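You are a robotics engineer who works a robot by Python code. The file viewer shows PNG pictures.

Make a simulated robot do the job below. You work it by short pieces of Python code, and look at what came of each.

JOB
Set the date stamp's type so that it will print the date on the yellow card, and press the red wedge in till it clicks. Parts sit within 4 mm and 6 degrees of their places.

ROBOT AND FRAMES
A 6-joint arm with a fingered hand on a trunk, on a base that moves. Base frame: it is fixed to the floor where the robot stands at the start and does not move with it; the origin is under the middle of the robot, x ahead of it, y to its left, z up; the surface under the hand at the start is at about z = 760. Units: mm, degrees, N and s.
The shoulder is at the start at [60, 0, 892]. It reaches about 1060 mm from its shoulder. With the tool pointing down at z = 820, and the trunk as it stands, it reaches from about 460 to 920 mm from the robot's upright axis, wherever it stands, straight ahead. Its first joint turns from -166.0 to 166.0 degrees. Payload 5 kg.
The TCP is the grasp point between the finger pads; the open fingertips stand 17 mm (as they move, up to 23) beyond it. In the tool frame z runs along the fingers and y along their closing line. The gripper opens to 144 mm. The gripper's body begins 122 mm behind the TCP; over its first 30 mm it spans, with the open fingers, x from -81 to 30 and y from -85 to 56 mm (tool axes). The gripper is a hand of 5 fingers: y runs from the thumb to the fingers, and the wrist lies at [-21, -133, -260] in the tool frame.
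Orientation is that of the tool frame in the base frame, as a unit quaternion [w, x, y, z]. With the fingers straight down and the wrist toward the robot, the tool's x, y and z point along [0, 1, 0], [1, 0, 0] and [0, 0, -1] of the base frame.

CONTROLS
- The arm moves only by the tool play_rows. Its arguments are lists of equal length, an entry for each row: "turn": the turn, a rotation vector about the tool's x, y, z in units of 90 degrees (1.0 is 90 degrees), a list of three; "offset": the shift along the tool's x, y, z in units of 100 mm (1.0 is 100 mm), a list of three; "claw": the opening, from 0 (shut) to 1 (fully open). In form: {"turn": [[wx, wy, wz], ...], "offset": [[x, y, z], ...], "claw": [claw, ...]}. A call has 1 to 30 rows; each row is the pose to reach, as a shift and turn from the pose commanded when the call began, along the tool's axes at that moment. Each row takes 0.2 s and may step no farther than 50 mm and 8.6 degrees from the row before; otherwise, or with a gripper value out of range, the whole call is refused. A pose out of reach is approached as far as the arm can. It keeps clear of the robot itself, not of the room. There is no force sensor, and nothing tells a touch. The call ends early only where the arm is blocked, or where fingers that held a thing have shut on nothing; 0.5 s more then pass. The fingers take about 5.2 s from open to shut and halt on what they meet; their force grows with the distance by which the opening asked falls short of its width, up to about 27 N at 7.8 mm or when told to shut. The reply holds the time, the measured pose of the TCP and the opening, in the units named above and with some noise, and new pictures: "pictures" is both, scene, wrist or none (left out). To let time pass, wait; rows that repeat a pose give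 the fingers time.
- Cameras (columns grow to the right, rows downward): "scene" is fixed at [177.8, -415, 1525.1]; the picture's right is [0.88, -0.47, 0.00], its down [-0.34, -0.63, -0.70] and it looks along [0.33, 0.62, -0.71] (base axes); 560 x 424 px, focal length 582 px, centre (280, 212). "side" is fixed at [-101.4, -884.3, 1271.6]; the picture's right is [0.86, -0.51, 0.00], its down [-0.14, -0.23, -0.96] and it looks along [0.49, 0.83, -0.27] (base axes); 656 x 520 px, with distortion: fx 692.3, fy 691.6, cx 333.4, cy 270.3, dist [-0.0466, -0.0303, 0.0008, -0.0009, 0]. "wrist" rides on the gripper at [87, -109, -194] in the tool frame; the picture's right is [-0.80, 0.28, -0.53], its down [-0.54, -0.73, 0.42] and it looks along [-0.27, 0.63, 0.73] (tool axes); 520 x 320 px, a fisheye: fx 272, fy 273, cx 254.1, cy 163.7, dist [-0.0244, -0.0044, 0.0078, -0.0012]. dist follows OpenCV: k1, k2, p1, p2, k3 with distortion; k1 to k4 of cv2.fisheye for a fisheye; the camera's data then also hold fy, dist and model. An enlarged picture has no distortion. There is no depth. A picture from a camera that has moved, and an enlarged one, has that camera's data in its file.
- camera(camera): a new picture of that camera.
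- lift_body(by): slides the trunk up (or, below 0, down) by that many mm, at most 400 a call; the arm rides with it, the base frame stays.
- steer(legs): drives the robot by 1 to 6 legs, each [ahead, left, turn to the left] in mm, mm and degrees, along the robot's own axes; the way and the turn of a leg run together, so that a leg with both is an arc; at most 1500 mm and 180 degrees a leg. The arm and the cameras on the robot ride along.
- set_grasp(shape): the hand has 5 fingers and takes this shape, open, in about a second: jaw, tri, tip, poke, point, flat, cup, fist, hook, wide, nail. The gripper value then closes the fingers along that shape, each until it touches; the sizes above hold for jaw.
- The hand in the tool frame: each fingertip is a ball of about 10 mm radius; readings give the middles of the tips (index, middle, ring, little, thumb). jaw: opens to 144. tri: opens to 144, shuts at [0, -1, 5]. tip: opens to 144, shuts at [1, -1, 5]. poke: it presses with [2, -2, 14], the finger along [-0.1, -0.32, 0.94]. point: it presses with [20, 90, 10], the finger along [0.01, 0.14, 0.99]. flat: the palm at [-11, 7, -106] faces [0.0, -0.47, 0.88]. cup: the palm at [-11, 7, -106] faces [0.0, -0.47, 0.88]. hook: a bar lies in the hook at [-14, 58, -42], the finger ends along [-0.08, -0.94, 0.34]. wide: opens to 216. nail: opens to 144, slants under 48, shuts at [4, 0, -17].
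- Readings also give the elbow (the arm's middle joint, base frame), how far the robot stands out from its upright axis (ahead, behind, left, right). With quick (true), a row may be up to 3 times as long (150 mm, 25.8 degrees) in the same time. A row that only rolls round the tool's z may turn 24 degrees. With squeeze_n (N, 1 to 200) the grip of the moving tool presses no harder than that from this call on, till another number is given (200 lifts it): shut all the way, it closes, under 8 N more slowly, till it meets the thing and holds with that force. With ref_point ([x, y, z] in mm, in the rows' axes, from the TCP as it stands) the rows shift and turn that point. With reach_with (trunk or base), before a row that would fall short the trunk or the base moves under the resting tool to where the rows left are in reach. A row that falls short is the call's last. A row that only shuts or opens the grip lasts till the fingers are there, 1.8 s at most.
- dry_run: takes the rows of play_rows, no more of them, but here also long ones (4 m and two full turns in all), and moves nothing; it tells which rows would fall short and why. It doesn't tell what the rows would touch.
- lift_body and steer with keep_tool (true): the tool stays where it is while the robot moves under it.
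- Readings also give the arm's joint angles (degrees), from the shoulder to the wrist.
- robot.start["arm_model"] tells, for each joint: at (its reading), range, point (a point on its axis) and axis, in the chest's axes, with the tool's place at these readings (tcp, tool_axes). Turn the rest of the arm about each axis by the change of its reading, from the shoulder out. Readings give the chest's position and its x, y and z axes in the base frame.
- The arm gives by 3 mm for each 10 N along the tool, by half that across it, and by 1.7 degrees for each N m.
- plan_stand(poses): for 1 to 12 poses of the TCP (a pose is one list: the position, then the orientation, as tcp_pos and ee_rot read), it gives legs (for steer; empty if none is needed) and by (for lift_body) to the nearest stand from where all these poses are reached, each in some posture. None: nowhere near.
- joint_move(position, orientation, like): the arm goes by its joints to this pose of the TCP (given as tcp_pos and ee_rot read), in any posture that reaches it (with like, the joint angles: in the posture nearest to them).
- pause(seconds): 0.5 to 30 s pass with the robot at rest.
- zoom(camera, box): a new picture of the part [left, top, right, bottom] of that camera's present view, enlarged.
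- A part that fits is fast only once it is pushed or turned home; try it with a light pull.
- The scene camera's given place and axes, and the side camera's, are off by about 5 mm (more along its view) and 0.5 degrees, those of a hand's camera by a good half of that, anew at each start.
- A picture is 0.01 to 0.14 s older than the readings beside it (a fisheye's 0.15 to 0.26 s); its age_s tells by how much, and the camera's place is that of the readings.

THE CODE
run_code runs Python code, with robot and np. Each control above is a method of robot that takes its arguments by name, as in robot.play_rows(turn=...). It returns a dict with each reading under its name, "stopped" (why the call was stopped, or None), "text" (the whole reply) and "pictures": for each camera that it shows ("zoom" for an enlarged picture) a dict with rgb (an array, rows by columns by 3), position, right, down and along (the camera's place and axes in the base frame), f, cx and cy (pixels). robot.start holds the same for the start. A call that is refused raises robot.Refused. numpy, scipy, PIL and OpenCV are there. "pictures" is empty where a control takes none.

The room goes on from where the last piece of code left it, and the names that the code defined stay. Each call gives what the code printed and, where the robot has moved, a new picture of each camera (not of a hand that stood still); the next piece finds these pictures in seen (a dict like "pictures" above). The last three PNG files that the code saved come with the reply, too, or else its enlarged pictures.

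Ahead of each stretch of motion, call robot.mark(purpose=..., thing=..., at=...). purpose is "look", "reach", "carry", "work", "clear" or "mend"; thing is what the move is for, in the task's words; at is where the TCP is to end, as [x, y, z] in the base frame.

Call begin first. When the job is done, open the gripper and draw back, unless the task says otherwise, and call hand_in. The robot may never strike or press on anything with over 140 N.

Request:
begin()

```text
The code runs in /workdir/runs/start0.
t: 0.0
tcp_pos: [536.6, -49.4, 1087.0]
ee_rot: [0.0, 0.707, 0.707, 0.0]
gripper_width: 143.9
shape: jaw
fingertips: [[8.8, 81.0, 5.1], [-15.7, 82.4, 6.8], [-39.0, 82.9, -0.5], [-60.6, 80.2, -26.2], [0.3, -83.5, 2.7]]
joint angles: [11.8, -14.3, 0.0, 95.2, -12.7, 74.0, -33.8]
elbow: [13.3, 12.2, 1244.1]
trunk travel left (down, up): [-301.0, 289.0]
robot x, y, heading: [0.0, 2.8, -0.3]
stands out: [644.0, 319.0, 319.0, 319.0]
chest position: [0.3, 1.7, 891.1]
chest axes: [[1.0, 0.0, -0.0004], [0.0, 1.0, -0.0003], [0.0004, 0.0003, 1.0]]
at 0 s; pictures: scene, wrist, side
```

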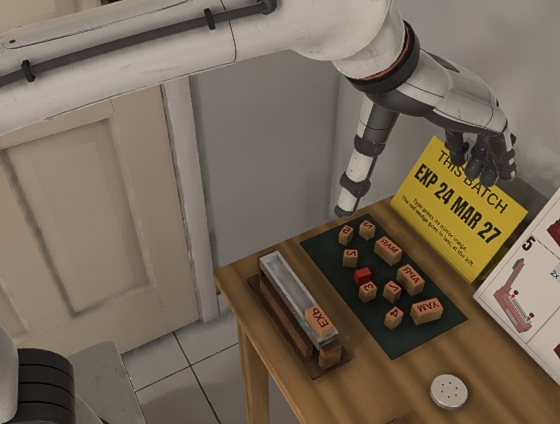

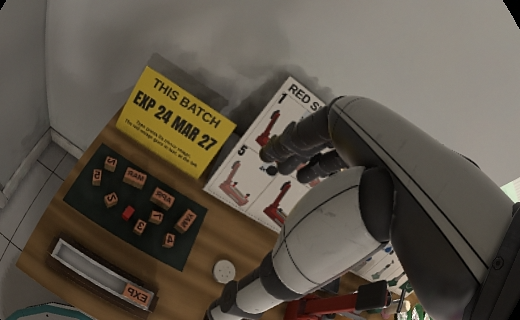

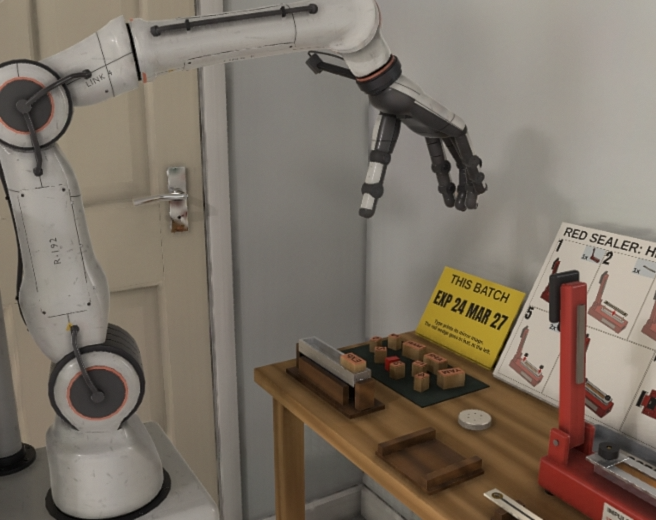

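```python
from PIL import Image
import json
def save(p,name):
    Image.fromarray(p['rgb']).save(name)
def zoom(cam,box,name):
    r=robot.zoom(camera=cam,box=box)
    p=r['pictures']['zoom']
    save(p,name)
    return p
z1=zoom('scene',[310,205,460,345],'z1.png')
z2=zoom('scene',[235,235,375,385],'z2.png')
z3=zoom('scene',[385,130,535,290],'z3.png')
print({k:(v if k!='rgb' else v.shape) for k,v in z1.items()})
print(robot.start.keys())
print(robot.start['arm_model'])
for c,p in robot.start['pictures'].items():
    print(c,{k:(v if k!='rgb' else v.shape) for k,v in p.items()})
```

```text
{'position': array([ 177.8, -415. , 1525.1]), 'right': array([ 0.8814, -0.4723,  0.    ]), 'down': array([-0.3373, -0.6295, -0.6999]), 'along': array([ 0.3306,  0.6169, -0.7142]), 'f': 1764.0, 'cx': -38.0, 'cy': 21.2, 'age_s': 0.107, 'rgb': (424, 560, 3)}
dict_keys(['stopped', 'text', 't', 'tcp_pos', 'ee_rot', 'gripper_width', 'shape', 'fingertips', 'joint angles', 'elbow', 'trunk travel left (down, up)', 'robot x, y, heading', 'stands out', 'chest position', 'chest axes', 'pictures', 'arm_model'])
{'at': [11.79, -14.25, 0.0, 95.24, -12.72, 74.01, -33.76], 'range': [[-164.0, 164.0], [-84.0, 118.0], [0.0, 0.0], [2.0, 147.0], [-164.0, 164.0], [-164.0, 164.0], [-172.0, 172.0]], 'point': [[59.7, -0.2, -171.4], [59.6, -0.3, 0.3], [34.0, 5.1, 103.1], [11.4, 9.7, 352.7], [132.3, -15.6, 412.0], [402.0, -71.9, 455.8], [444.1, -71.8, 399.9]], 'axis': [[0.0004, 0.0003, -1.0], [0.2042, 0.9789, 0.0004], [0.0, 0.0, 0.0], [0.2042, 0.9789, 0.0004], [0.9668, -0.2018, 0.1571], [0.6854, 0.7199, -0.1094], [0.6022, 0.0002, -0.7984]], 'slides': [False, False, False, False, False, False, False], 'tcp': [535.4, -50.5, 195.7], 'tool_axes': [[0.0, 1.0, 0.0002], [1.0, 0.0, 0.0004], [0.0004, 0.0002, -1.0]]}
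scene {'position': array([ 177.8, -415. , 1525.1]), 'right': array([ 0.8814, -0.4723,  0.    ]), 'down': array([-0.3373, -0.6295, -0.6999]), 'along': array([ 0.3306,  0.6169, -0.7142]), 'f': 582.5, 'cx': 280.0, 'cy': 212.0, 'age_s': 0.107, 'rgb': (424, 560, 3)}
wrist {'position': array([ 427.9,   38.2, 1280. ]), 'right': array([ 0.2842, -0.7963,  0.534 ]), 'down': array([-0.7263, -0.5424, -0.4224]), 'along': array([ 0.626 , -0.2678, -0.7324]), 'f': 272.0, 'cx': 254.1, 'cy': 163.7, 'fy': 273.0, 'dist': array([-0.0244, -0.0044,  0.0078, -0.0012]), 'model': 'fisheye', 'age_s': 0.201, 'rgb': (320, 520, 3)}
side {'position': array([-101.4, -884.3, 1271.6]), 'right': array([ 0.8611, -0.5085,  0.    ]), 'down': array([-0.1378, -0.2333, -0.9626]), 'along': array([ 0.4895,  0.8288, -0.271 ]), 'f': 692.3, 'cx': 333.4, 'cy': 270.3, 'fy': 691.6, 'dist': array([-0.0466, -0.0303,  0.0008, -0.0009,  0.    ]), 'model': 'radial', 'age_s': 0.096, 'rgb': (520, 656, 3)}
at 0 s; pictures: z1.png, z2.png, z3.png
```

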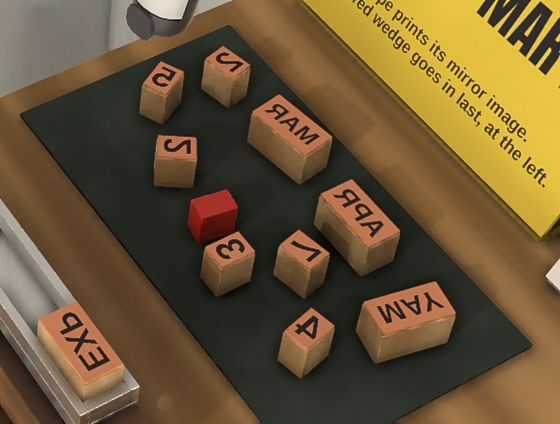

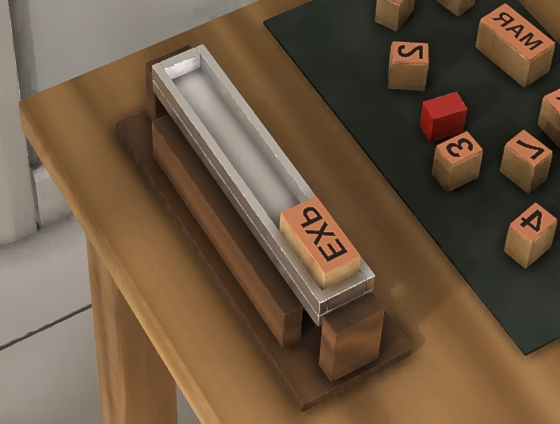

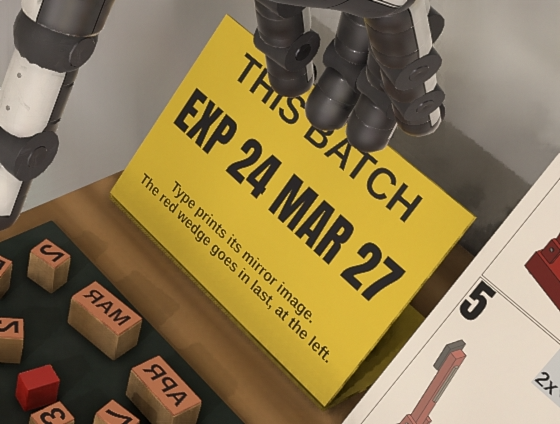

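```python
s1=zoom('side',[280,325,390,425],'z1.png')
s2=zoom('side',[360,320,475,405],'z2.png')
w1=zoom('wrist',[70,140,210,260],'z3.png')
for p in (s1,s2,w1):print({k:(v if k!='rgb' else v.shape) for k,v in p.items()})
```

```text
{'position': array([-101.4, -884.3, 1271.6]), 'right': array([ 0.8611, -0.5085,  0.    ]), 'down': array([-0.1378, -0.2333, -0.9626]), 'along': array([ 0.4895,  0.8288, -0.271 ]), 'f': 3589.2, 'cx': 319.4, 'cy': -283.8, 'age_s': 0.096, 'rgb': (521, 656, 3)}
{'position': array([-101.4, -884.3, 1271.6]), 'right': array([ 0.8611, -0.5085,  0.    ]), 'down': array([-0.1378, -0.2333, -0.9626]), 'along': array([ 0.4895,  0.8288, -0.271 ]), 'f': 3926.0, 'cx': -150.9, 'cy': -264.4, 'age_s': 0.096, 'rgb': (521, 656, 3)}
{'position': array([ 427.9,   38.2, 1280. ]), 'right': array([ 0.2842, -0.7963,  0.534 ]), 'down': array([-0.7263, -0.5424, -0.4224]), 'along': array([ 0.626 , -0.2678, -0.7324]), 'f': 738.9, 'cx': 641.2, 'cy': 131.6, 'age_s': 0.201, 'rgb': (520, 520, 3)}
at 0 s; pictures: z1.png, z2.png, z3.png
```

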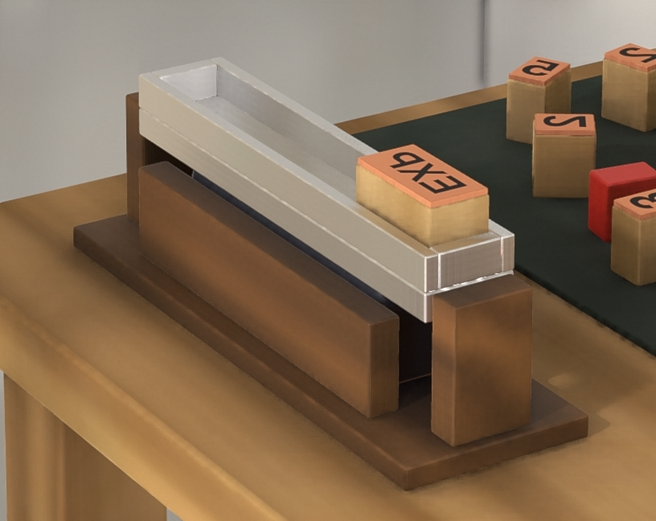

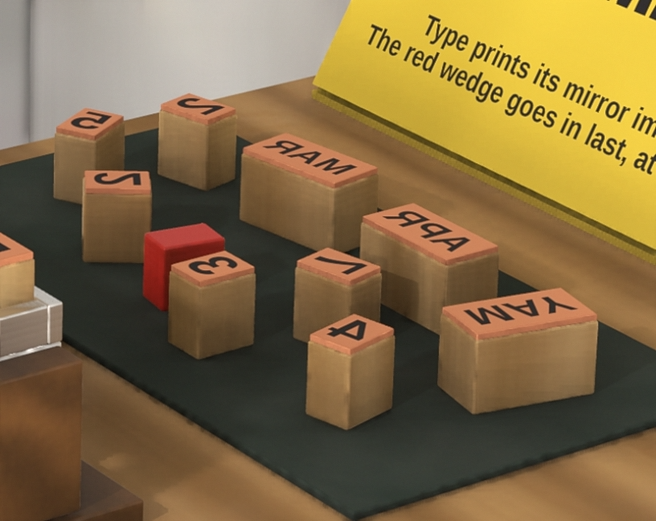

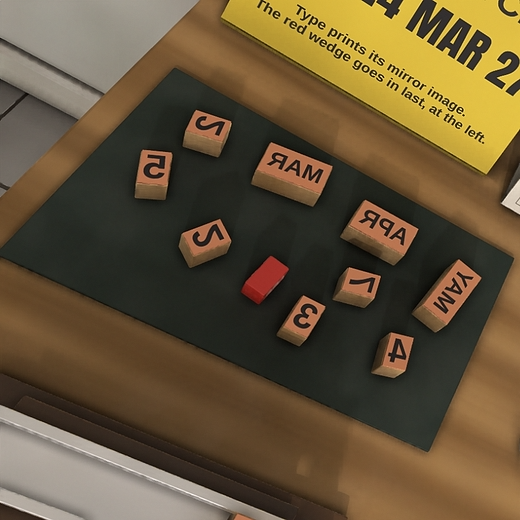

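```python
import cv2
from scipy.spatial.transform import Rotation as Rot
def ray(p,u,v):
    d=p['along']+p['right']*(u-p['cx'])/p['f']+p['down']*(v-p['cy'])/p.get('fy',p['f'])
    return np.array(p['position'],float),d/np.linalg.norm(d)
def onz(p,u,v,z):
    o,d=ray(p,u,v); return o+d*(z-o[2])/d[2]
def proj(p,X):
    X=np.asarray(X,float)-p['position']
    a=X@p['along']
    return np.stack([p['cx']+p['f']*(X@p['right'])/a,p['cy']+p.get('fy',p['f'])*(X@p['down'])/a],-1)
def tri(obs):
    A=np.zeros((3,3));b=np.zeros(3)
    for p,u,v in obs:
        o,d=ray(p,u,v);M=np.eye(3)-np.outer(d,d);A+=M;b+=M@o
    X=np.linalg.solve(A,b)
    res=[]
    for p,u,v in obs:
        o,d=ray(p,u,v);M=np.eye(3)-np.outer(d,d);res.append(np.linalg.norm(M@(X-o)))
    return X.round(1),np.round(res,1)
def up(p,name,k=2):
    im=Image.fromarray(p['rgb']);im.resize((im.width*k,im.height*k),Image.BICUBIC).save(name)
A1=robot.zoom(camera='scene',box=[325,212,418,282])['pictures']['zoom'];up(A1,'z1.png')
A2=robot.zoom(camera='scene',box=[345,260,438,330])['pictures']['zoom'];up(A2,'z2.png')
W1=robot.zoom(camera='wrist',box=[85,150,185,250])['pictures']['zoom'];up(W1,'z3.png')
for p in (A1,A2,W1):print({k:(v if k!='rgb' else v.shape) for k,v in p.items()})
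```

```text
{'position': array([ 177.8, -415. , 1525.1]), 'right': array([ 0.8814, -0.4723,  0.    ]), 'down': array([-0.3373, -0.6295, -0.6999]), 'along': array([ 0.3306,  0.6169, -0.7142]), 'f': 3507.3, 'cx': -271.0, 'cy': 1.2, 'age_s': 0.107, 'rgb': (424, 560, 3)}
{'position': array([ 177.8, -415. , 1525.1]), 'right': array([ 0.8814, -0.4723,  0.    ]), 'down': array([-0.3373, -0.6295, -0.6999]), 'along': array([ 0.3306,  0.6169, -0.7142]), 'f': 3507.3, 'cx': -391.4, 'cy': -287.8, 'age_s': 0.107, 'rgb': (424, 560, 3)}
{'position': array([ 427.9,   38.2, 1280. ]), 'right': array([ 0.2842, -0.7963,  0.534 ]), 'down': array([-0.7263, -0.5424, -0.4224]), 'along': array([ 0.626 , -0.2678, -0.7324]), 'f': 1039.9, 'cx': 790.4, 'cy': 89.3, 'age_s': 0.201, 'rgb': (520, 520, 3)}
at 0 s; pictures: z1.png, z2.png, z3.png
```

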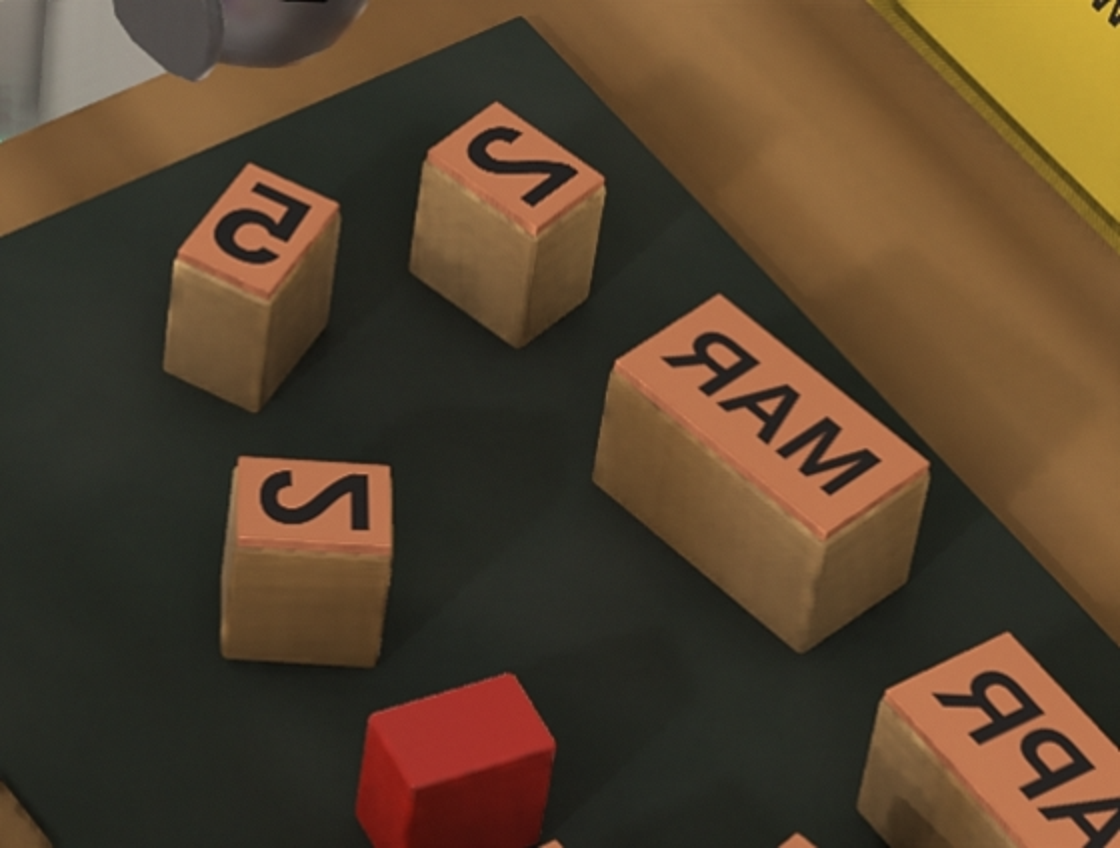

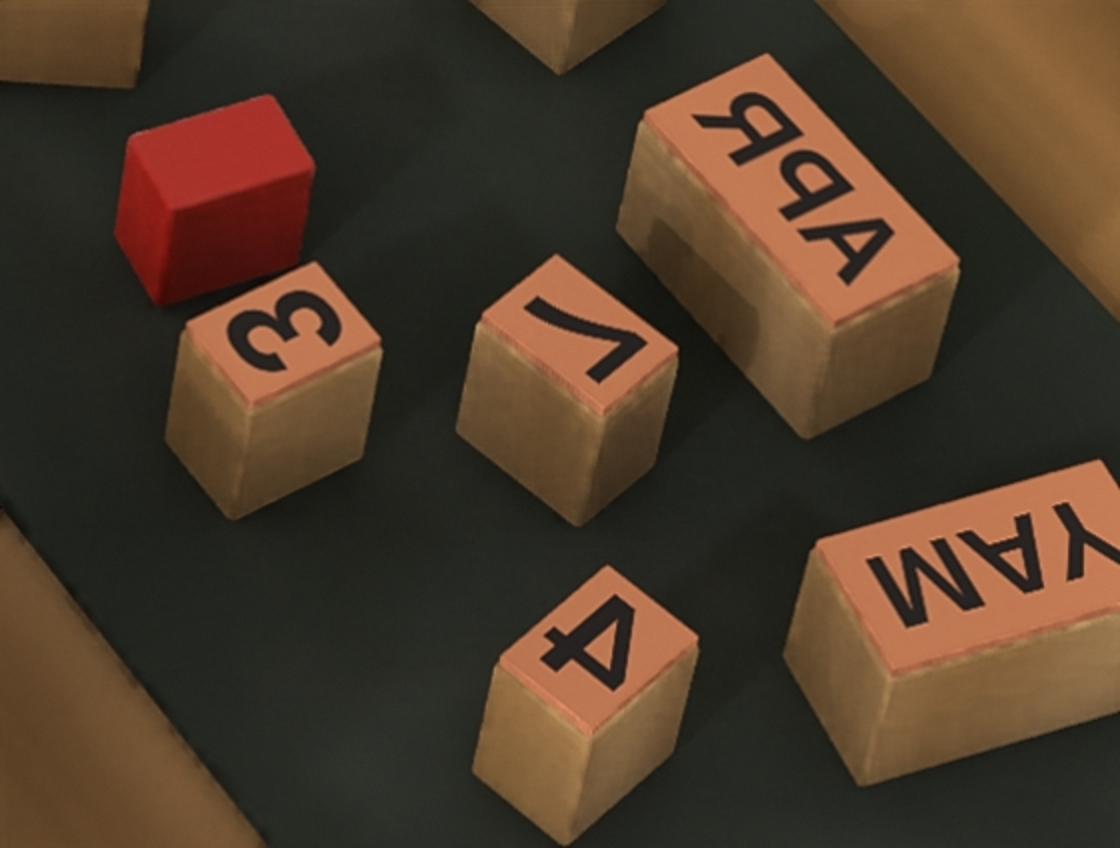

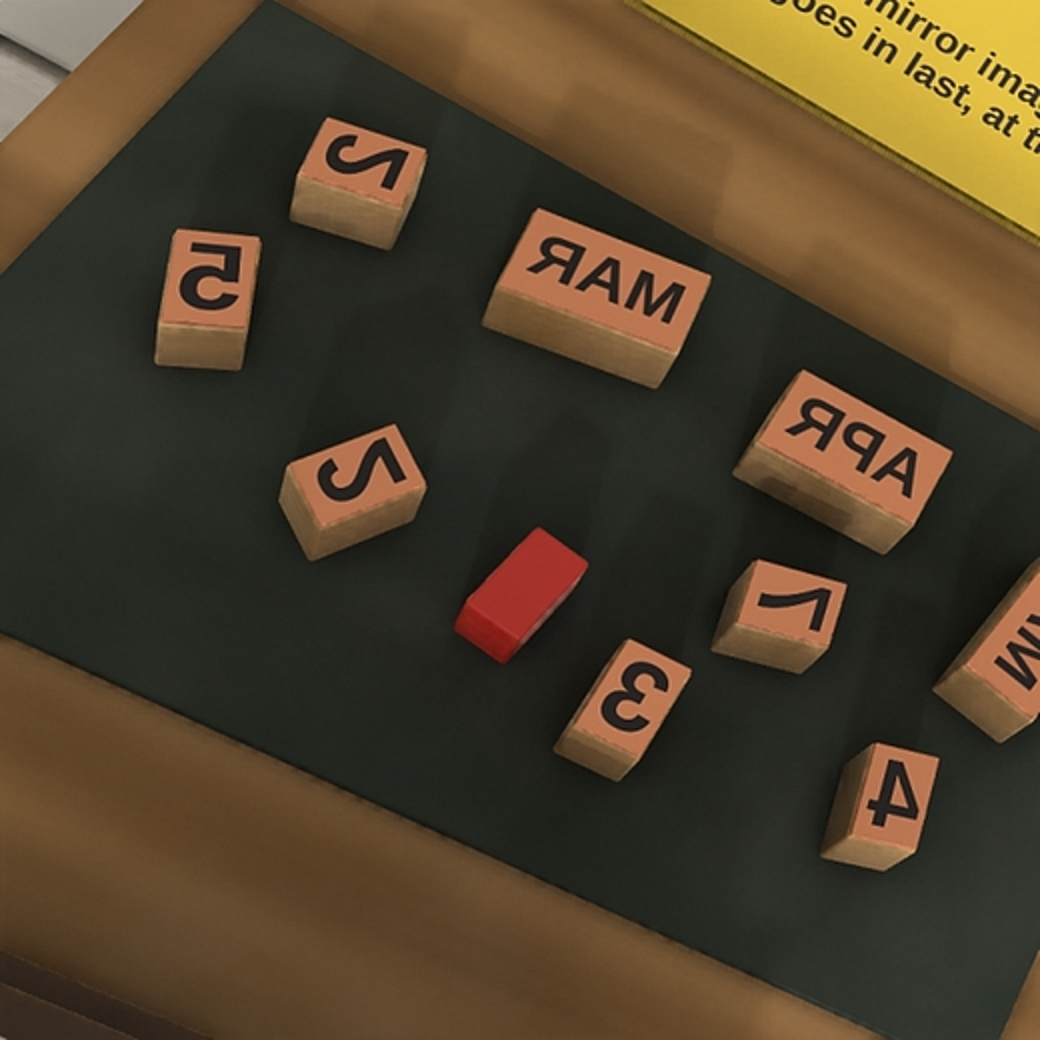

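```python
A3=robot.zoom(camera='scene',box=[235,243,328,313])['pictures']['zoom'];up(A3,'z1.png')
A4=robot.zoom(camera='scene',box=[275,295,368,365])['pictures']['zoom'];up(A4,'z2.png')
W2=robot.zoom(camera='wrist',box=[42,210,162,320])['pictures']['zoom'];up(W2,'z3.png')
for p in (A3,A4,W2):print({k:(v if k!='rgb' else v.shape) for k,v in p.items()})
```

```text
{'position': array([ 177.8, -415. , 1525.1]), 'right': array([ 0.8814, -0.4723,  0.    ]), 'down': array([-0.3373, -0.6295, -0.6999]), 'along': array([ 0.3306,  0.6169, -0.7142]), 'f': 3507.3, 'cx': 271.0, 'cy': -185.4, 'age_s': 0.107, 'rgb': (424, 560, 3)}
{'position': array([ 177.8, -415. , 1525.1]), 'right': array([ 0.8814, -0.4723,  0.    ]), 'down': array([-0.3373, -0.6295, -0.6999]), 'along': array([ 0.3306,  0.6169, -0.7142]), 'f': 3507.3, 'cx': 30.1, 'cy': -498.5, 'age_s': 0.107, 'rgb': (424, 560, 3)}
{'position': array([ 427.9,   38.2, 1280. ]), 'right': array([ 0.2842, -0.7963,  0.534 ]), 'down': array([-0.7263, -0.5424, -0.4224]), 'along': array([ 0.626 , -0.2678, -0.7324]), 'f': 598.7, 'cx': 733.7, 'cy': -63.1, 'age_s': 0.201, 'rgb': (520, 520, 3)}
at 0 s; pictures: z1.png, z2.png, z3.png
```

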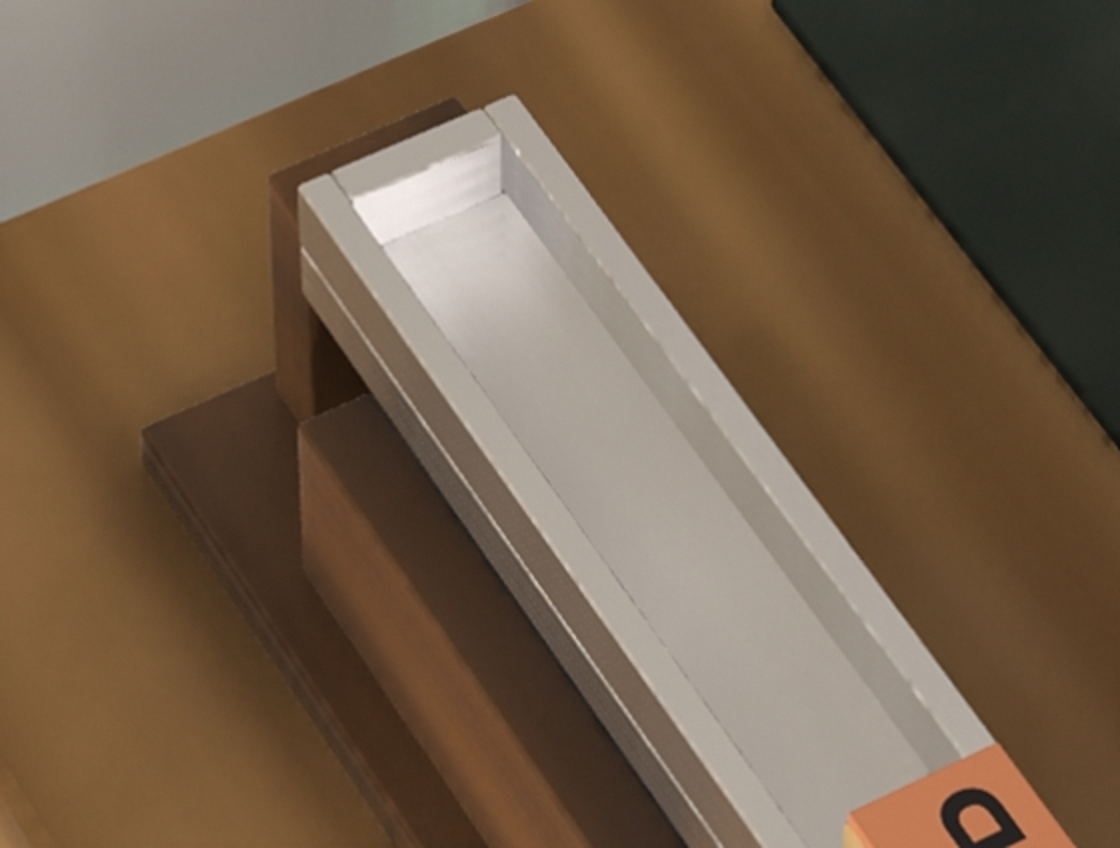

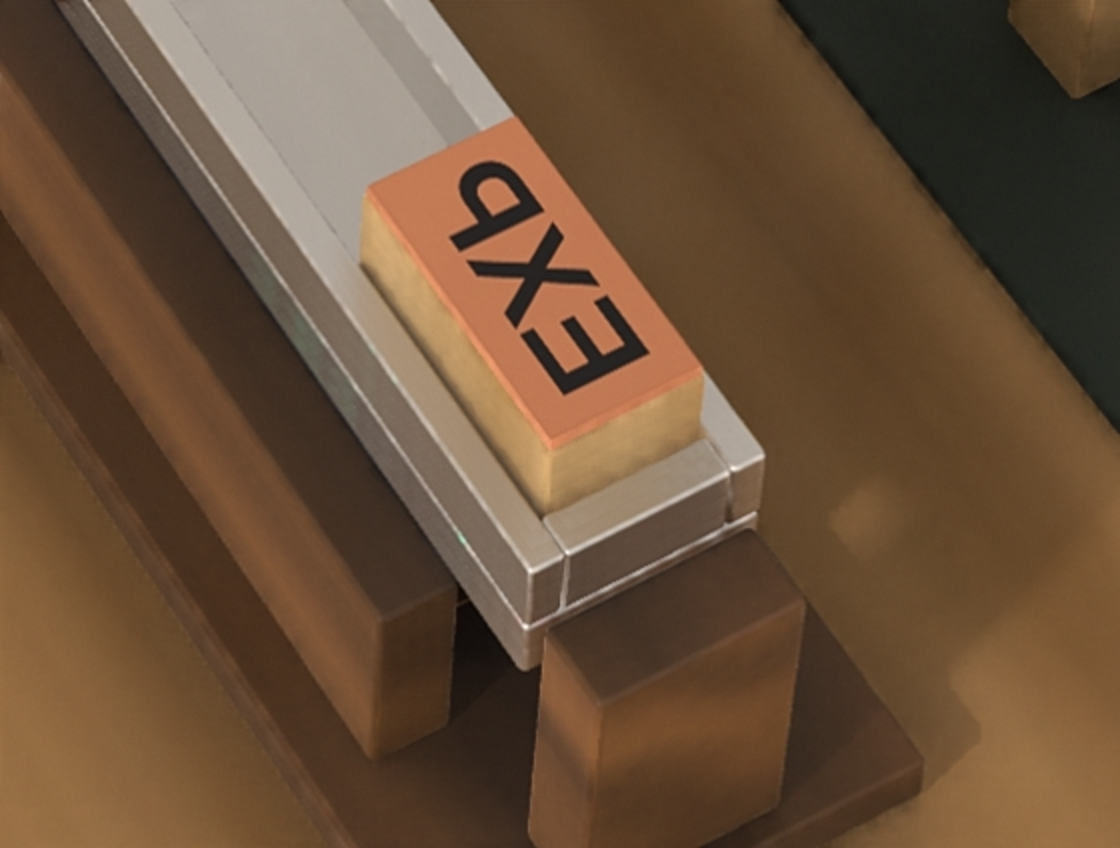

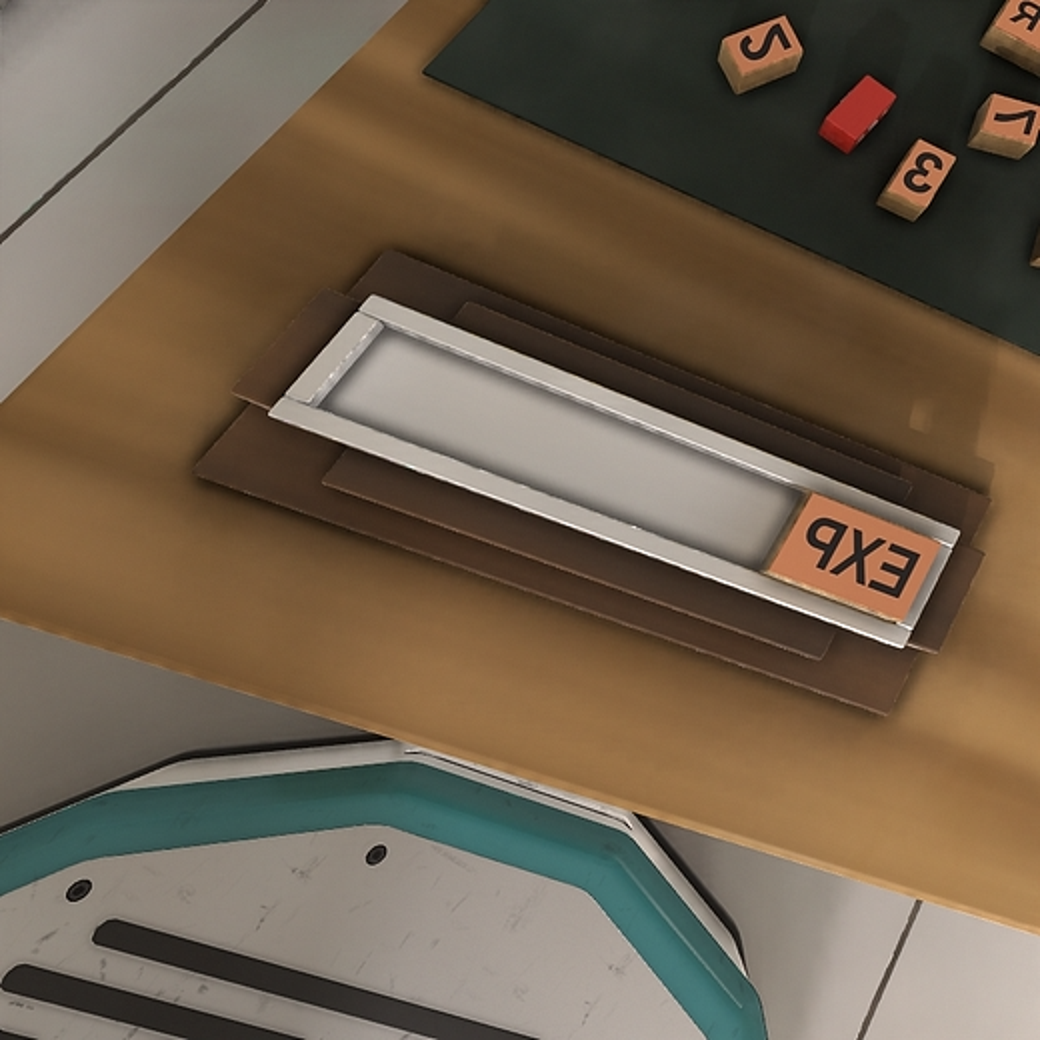

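```python
up(s1,'z1.png');up(s2,'z2.png')
H1=robot.zoom(camera='side',box=[345,110,500,230])['pictures']['zoom'];up(H1,'z3.png')
```

```text
at 0 s; pictures: z1.png, z2.png, z3.png
```

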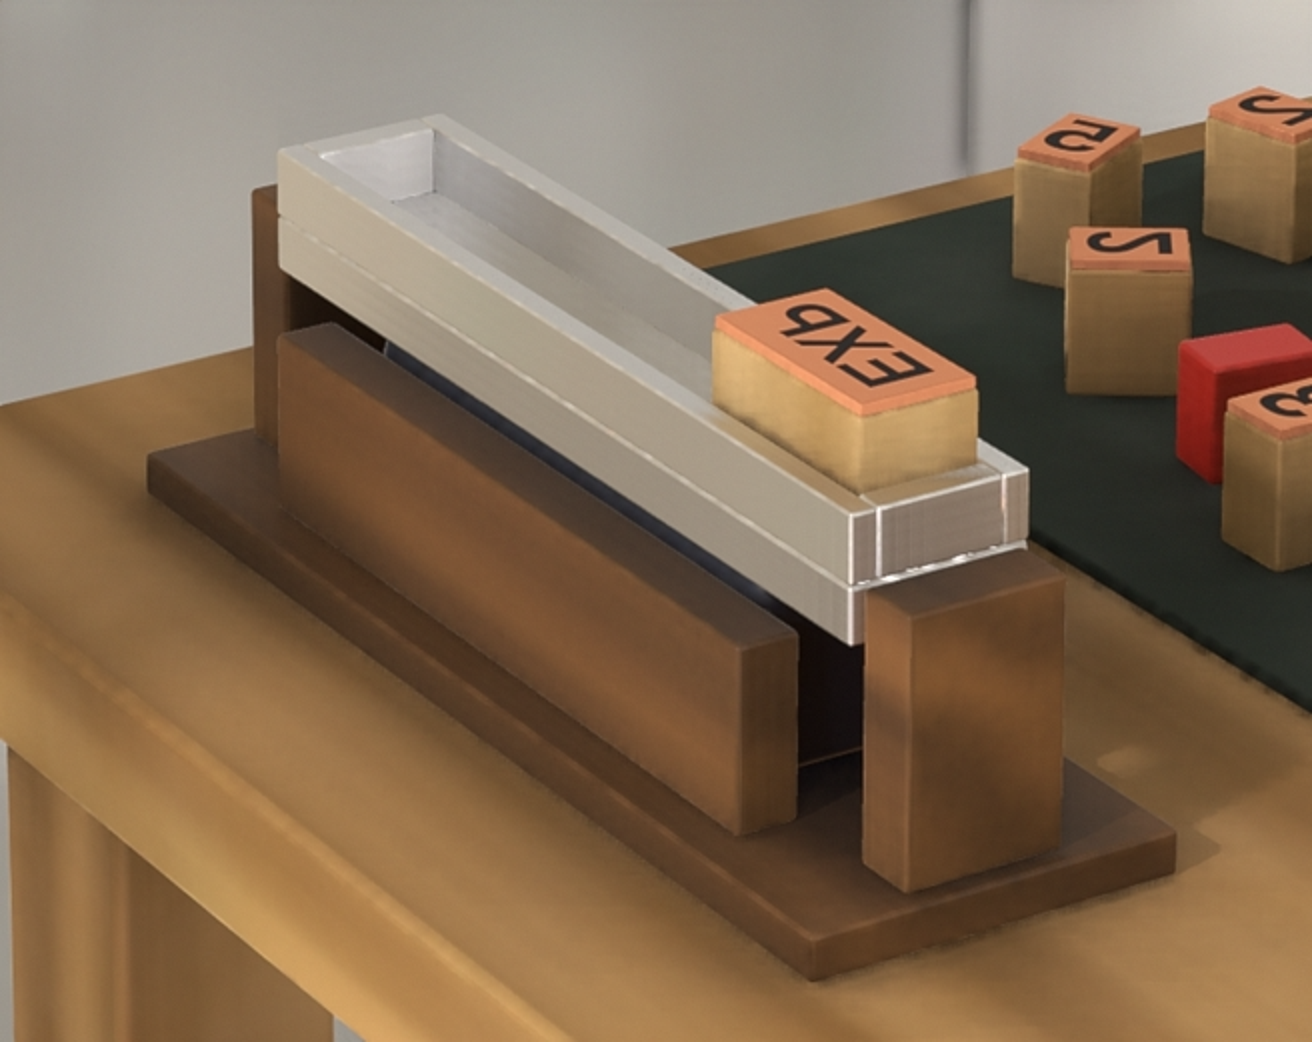

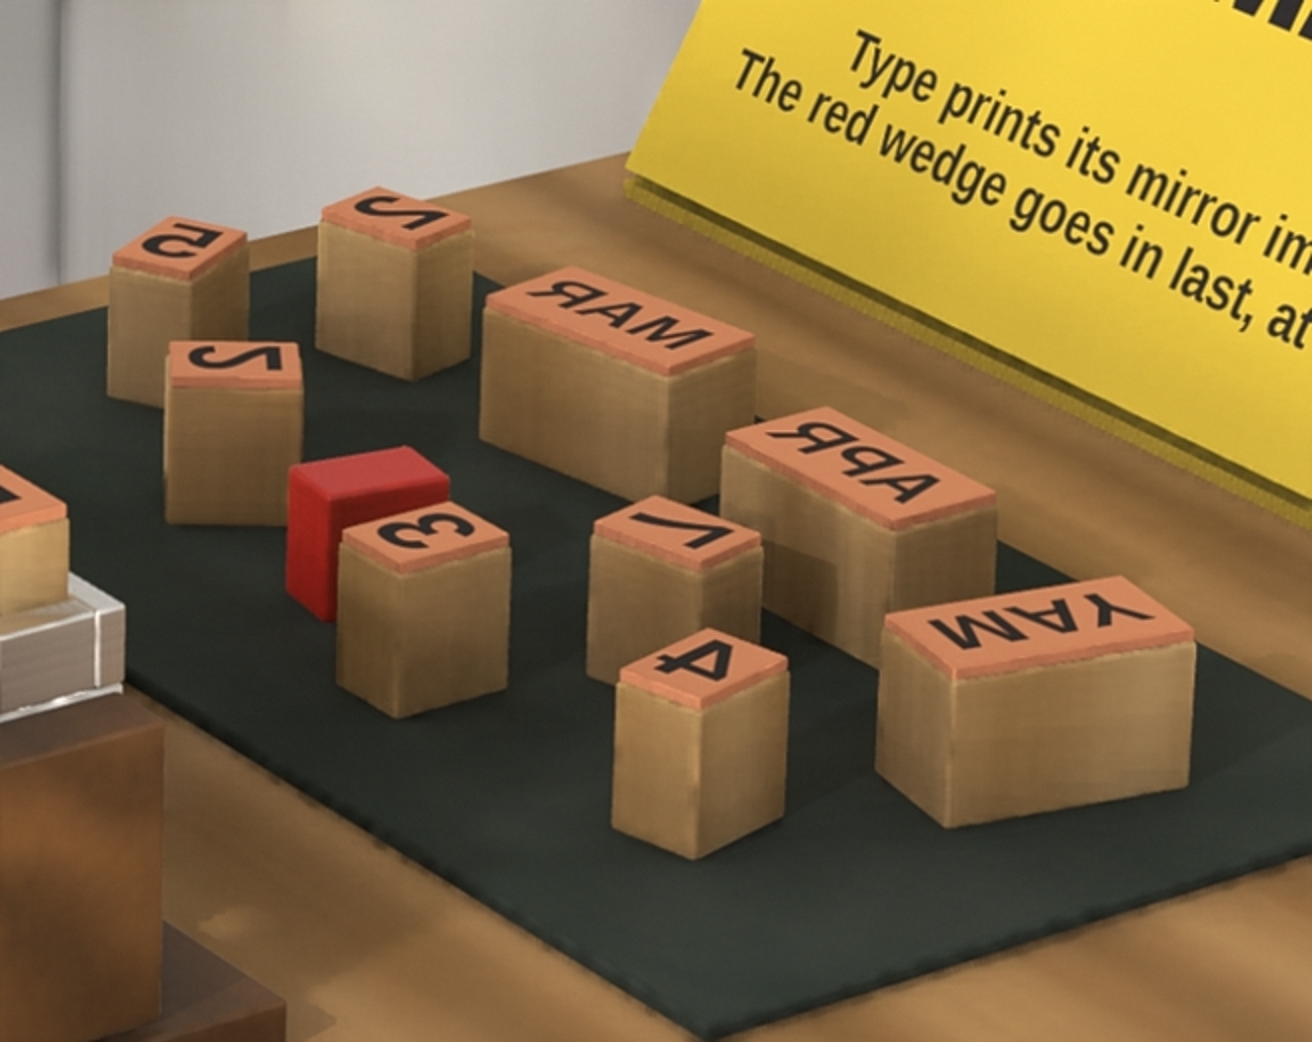

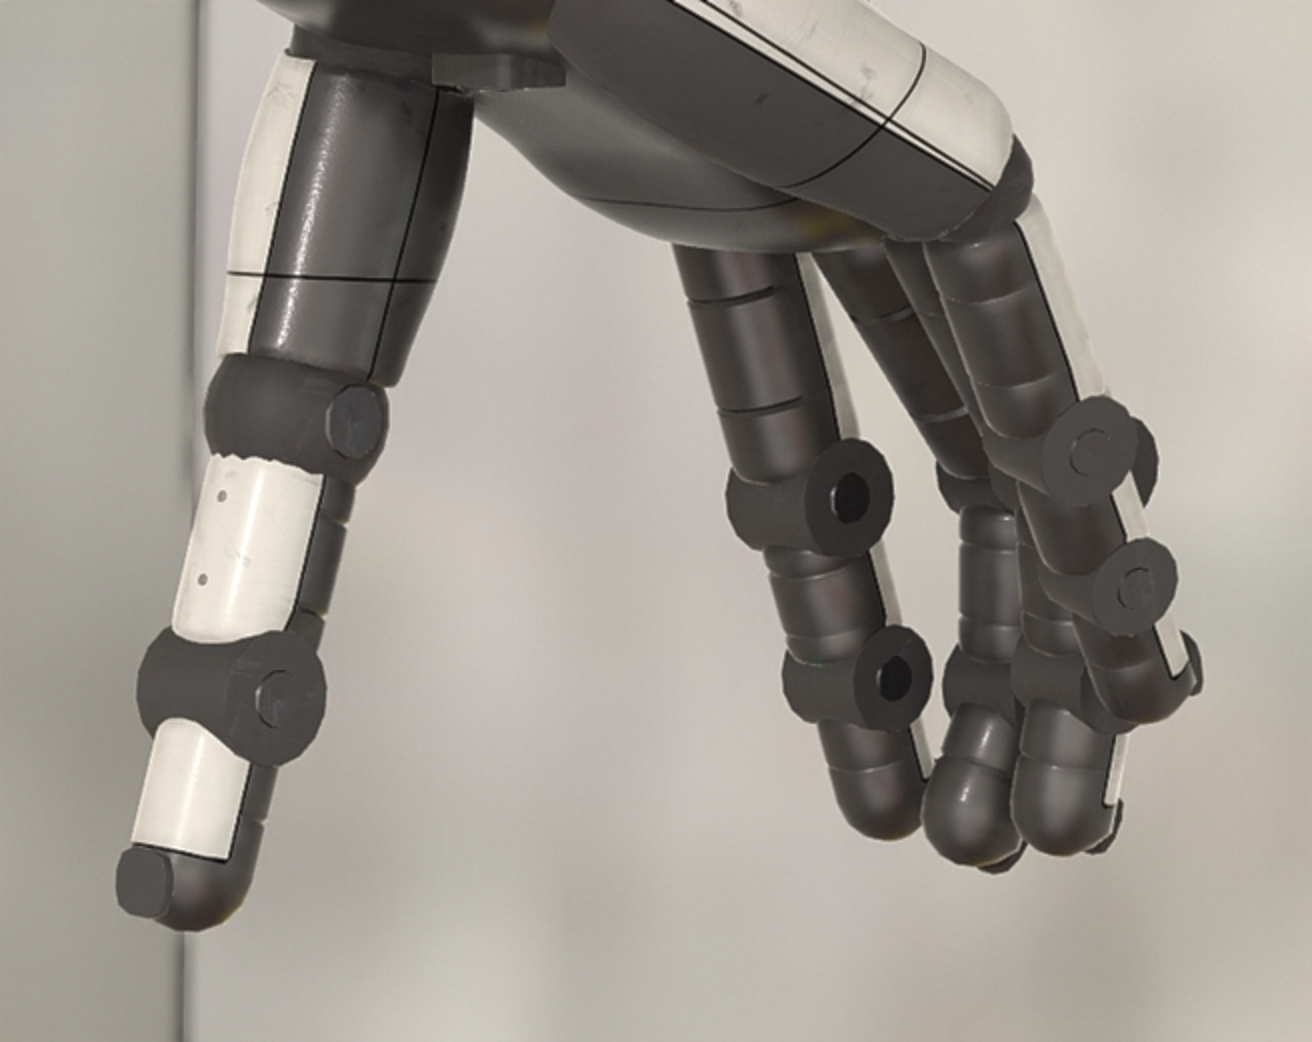

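```python
from scipy.optimize import least_squares
OBS=[]  # (name, camname, pic, u, v)
def add(cam,p,pre,d,k=2):
    for n,(u,v) in d.items(): OBS.append((pre+n,cam,p,u/k,v/k))
add('scene',A1,'5',dict(T=(250,163),R=(339,205),B=(270,293),L=(176,255)))
add('wrist',W1,'5',dict(T=(177,230),R=(261,235),B=(247,326),L=(160,321)))
add('side',s2,'5',dict(T=(174,215),R=(246,230),B=(190,267),L=(111,254)))
add('scene',A1,'2a',dict(T=(497,101),R=(605,179),B=(538,229),L=(427,151)))
add('wrist',W1,'2a',dict(T=(328,118),R=(427,149),B=(402,205),L=(298,175)))
add('side',s2,'2a',dict(T=(379,186),R=(471,217),B=(417,237),L=(321,209)))
add('scene',A1,'2b',dict(T=(238,457),R=(390,465),B=(391,547),L=(236,541)))
add('wrist',W1,'2b',dict(T=(288,464),R=(396,424),B=(426,484),L=(316,527)))
add('side',s2,'2b',dict(T=(169,341),R=(298,342),B=(301,376),L=(170,375)))
add('scene',A1,'MAR',dict(T=(720,293),R=(929,464),B=(826,535),L=(615,361)))
add('wrist',W1,'MAR',dict(T=(539,208),R=(711,275),B=(676,354),L=(499,285)))
add('side',s2,'MAR',dict(T=(571,266),R=(754,335),B=(669,362),L=(486,294)))
add('scene',A2,'APR',dict(T=(768,53),R=(959,260),B=(835,323),L=(644,111)))
add('wrist',W1,'APR',dict(T=(803,370),R=(951,453),B=(910,528),L=(757,443)))
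add('side',s2,'APR',dict(T=(828,406),R=(996,490),B=(894,516),L=(725,432)))
add('scene',A2,'3',dict(T=(316,261),R=(381,339),B=(253,402),L=(187,323)))
add('wrist',W1,'3',dict(T=(628,639),R=(692,670),B=(641,759),L=(575,727)))
add('side',s2,'3',dict(T=(451,500),R=(509,535),B=(402,559),L=(343,529)))
add('scene',A2,'7',dict(T=(557,254),R=(677,346),B=(604,410),L=(481,315)))
add('wrist',W1,'7',dict(T=(759,560),B=(830,648)))
add('side',s2,'7',dict(T=(656,494),R=(761,534),B=(704,557),L=(594,521)))
add('scene',A2,'4',dict(T=(609,564),R=(698,635),B=(588,731),L=(498,658)))
add('wrist',W1,'4',dict(T=(874,743),R=(938,756),B=(916,850),L=(849,836)))
add('side',s2,'4',dict(T=(709,627),R=(787,658),B=(699,697),L=(620,669)))
add('scene',A2,'W',dict(T=(271,94),R=(315,165),B=(173,209),L=(128,136)))
add('wrist',W1,'W',dict(T=(539,527),R=(588,562),B=(519,644),L=(469,606)))
add('side',s2,'W',dict(T=(407,446),R=(449,478),B=(328,498),L=(288,466)))
add('scene',A4,'EXP',dict(T=(514,117),R=(702,367),B=(552,443),L=(367,187)))
add('wrist',W2,'EXP',dict(T=(811,491),R=(940,543),B=(903,622),L=(768,571)))
add('side',s1,'EXP',dict(T=(826,288),R=(975,376),B=(863,403),L=(716,315)))
add('scene',A3,'C',dict(T=(515,95),L=(299,185)))
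add('scene',A4,'C',dict(R=(765,455),B=(529,572)))
add('wrist',W2,'C',dict(T=(371,295),R=(960,531),B=(906,645),L=(269,414)))
add('side',s1,'C',dict(T=(440,114),R=(1028,469),B=(851,515),L=(278,151)))
add('scene',A3,'I',dict(T=(501,135),L=(351,199),F=(502,192)))
add('wrist',W2,'I',dict(T=(384,323),L=(315,403)))
add('side',s1,'I',dict(T=(434,129),L=(320,155),F=(434,191)))
add('scene',A1,'mat',dict(T=(522,16)));add('wrist',W1,'mat',dict(T=(268,-2)))
add('scene',A3,'mat',dict(L=(772,5)));add('wrist',W2,'mat',dict(L=(422,72)))
add('scene',A2,'b',{'4':(567,846),'3':(233,520)});add('side',s2,'b',{'4':(694,859),'3':(397,718),'2a':(413,380)});add('scene',A1,'b',{'2a':(518,348)})
add('wrist',W1,'b',{'4':(884,871),'3':(619,781),'2a':(389,250)})
add('scene',A4,'base',dict(R=(922,760)));add('side',s1,'base',dict(R=(1176,833),L=(148,456),Rb=(1175,873)));add('scene',A3,'base',dict(L=(142,431)));add('scene',A4,'base',dict(Rb=(919,792)))
names=sorted(set(o[0] for o in OBS))
for n in names:
    print(n,*tri([(o[2],o[3],o[4]) for o in OBS if o[0]==n]))
```

```text
2aB [638.9 120.  785.1] [7.3 5.6 5.8]
2aL [633.6 140.7 784.3] [7.1 5.3 5.7]
2aR [653.5 124.  784.6] [7.4 5.9 6. ]
2aT [648.3 144.2 784.6] [7.2 5.6 5.8]
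2bB [586.9  79.5 784.9] [6.7 5.1 5.8]
2bL [569.   91.4 784.2] [7.  4.8 5.7]
2bR [595.1  92.1 784.8] [6.7 5.2 5.8]
2bT [577.5 103.8 784.2] [6.8 5.  5.8]
3B [556.9  10.1 785.9] [5.9 4.5 5.4]
3L [556.8  25.4 785.1] [6.  4.5 5.5]
3R [578.3  11.2 785. ] [6.  5.  5.6]
3T [578.   26.2 785.1] [6.2 4.8 5.6]
4B [565.8 -52.2 785.8] [5.8 5.  5.4]
4L [562.4 -37.5 785.2] [5.8 4.7 5.4]
4R [586.8 -46.6 785.2] [5.9 5.1 5.6]
4T [583.  -32.3 785.3] [5.9 4.7 5.4]
5B [598.2 127.8 784.9] [7.2 5.5 6.1]
5L [590.9 141.2 783.9] [7.3 5.4 5.9]
5R [616.8 138.  784.5] [7.4 5.9 6.2]
5T [609.9 151.  784.2] [7.1 5.1 5.5]
7B [596.9 -12.7 786.1] [6.  4.9 5.2]
7L [581.3  -2.5 794.6] [3.1 3.1]
7R [600.9 -18.2 794. ] [3.1 3.1]
7T [606.8  11.6 785.5] [6.2 5.2 5.6]
APRB [631.9 -15.  786.1] [6.4 4.7 5.3]
APRL [631.5  26.2 785.4] [6.3 5.  5.5]
APRR [653.3 -14.1 785.8] [6.5 5.3 5.5]
APRT [652.8  26.7 785.3] [6.6 5.5 5.6]
CB [432.9 -51.2 822.3] [4.5 4.2 5.3]
CL [429.2 126.3 820.4] [5.7 3.5 5.4]
CR [465.2 -50.3 822.1] [4.8 3.9 5.2]
CT [461.5 127.2 820.5] [6.2 3.8 5.6]
EXPB [438.2 -45.  836.7] [4.7 3.4 4.9]
EXPL [437.4  -3.7 836.1] [4.9 3.4 5. ]
EXPR [459.3 -43.9 836.2] [4.9 3.7 5.1]
EXPT [458.5  -2.6 835.6] [5.3 3.8 5.3]
IF [448.6 108.5 818.7] [3.4 3.4]
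IL [434.3 120.  820.9] [5.3 3.9 5.5]
IT [456.4 120.2 821.4] [5.3 3.8 5.4]
MARB [640.5  52.6 785.9] [6.9 5.2 5.6]
MARL [633.8  93.3 785.1] [6.9 5.4 5.8]
MARR [661.8  57.  785. ] [7.1 5.9 5.9]
MART [654.7  97.2 784.9] [7.  5.8 6. ]
WB [567.9  44.8 780.8] [6.  4.6 5.6]
WL [569.6  58.  781.1] [6.  4.9 5.8]
WR [589.9  42.7 780.2] [6.3 5.1 5.7]
WT [591.3  55.6 780.7] [6.5 5.3 6. ]
b2a [639.  120.1 759. ] [5.8 7.2 5.6]
b3 [557.3  10.3 759.4] [6.  5.7 4.8]
b4 [566.  -52.5 760. ] [5.8 5.6 4.7]
baseL [404.  128.8 772.4] [3.5 3.5]
baseR [475.3 -73.9 771.9] [2.9 2.9]
baseRb [475.  -74.4 765.6] [3. 3.]
matL [539.  184.6 730.9] [0.5 0.5]
matT [695.5 188.5 731.2] [3. 3.]
at 0 s; pictures: none, as the robot has not moved
```

```python
H2=robot.zoom(camera='scene',box=[305,160,398,230])['pictures']['zoom']
H3=robot.zoom(camera='scene',box=[432,122,525,192])['pictures']['zoom']
r=robot.zoom(camera='wrist',box=[245,110,335,200]);H4=r['pictures']['zoom']
print(r['text'])
def Rq(q): return Rot.from_quat([q[1],q[2],q[3],q[0]]).as_matrix()
def tipsW(r): return np.array(r['tcp_pos'])+np.array(r['fingertips'])@Rq(r['ee_rot']).T
def ov(p,name,pts=(),balls=(),lines=(),k=2):
    im=cv2.resize(p['rgb'],None,fx=k,fy=k,interpolation=cv2.INTER_CUBIC).copy()
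    S=16
    for X in pts:
        u=proj(p,X)*k-.5;cv2.circle(im,tuple(int(a) for a in np.round(u*S)),3*S,(0,255,255),1,cv2.LINE_AA,4)
    for X in balls:
        u=proj(p,X)*k-.5;rr=10*p['f']*k/((X-p['position'])@p['along'])
        cv2.circle(im,tuple(int(a) for a in np.round(u*S)),int(rr*S),(0,255,0),1,cv2.LINE_AA,4)
    for L in lines:
        u=np.round((proj(p,L)*k-.5)*S).astype(np.int32);cv2.polylines(im,[u],True,(0,255,255),1,cv2.LINE_AA,4)
    Image.fromarray(im).save(name)
T0=tipsW(robot.start);print(T0)
ov(H2,'z1.png',balls=T0);ov(H3,'z2.png',balls=T0);ov(H4,'z3.png',balls=T0)
print(proj(H1,T0)*2)
```

```text
5.52 times; it has an f, cx and cy of its own
[[ 617.6  -40.6 1081.9]
 [ 619.   -65.1 1080.2]
 [ 619.5  -88.4 1087.5]
 [ 616.8 -110.  1113.2]
 [ 453.1  -49.1 1084.3]]
[[ 905.44309313  771.08991385]
 [ 996.529343    798.95417137]
 [1085.41990899  778.57854903]
 [1163.91467695  655.17551345]
 [ 205.23605264  847.20872782]]
at 0 s; pictures: z1.png, z2.png, z3.png
```

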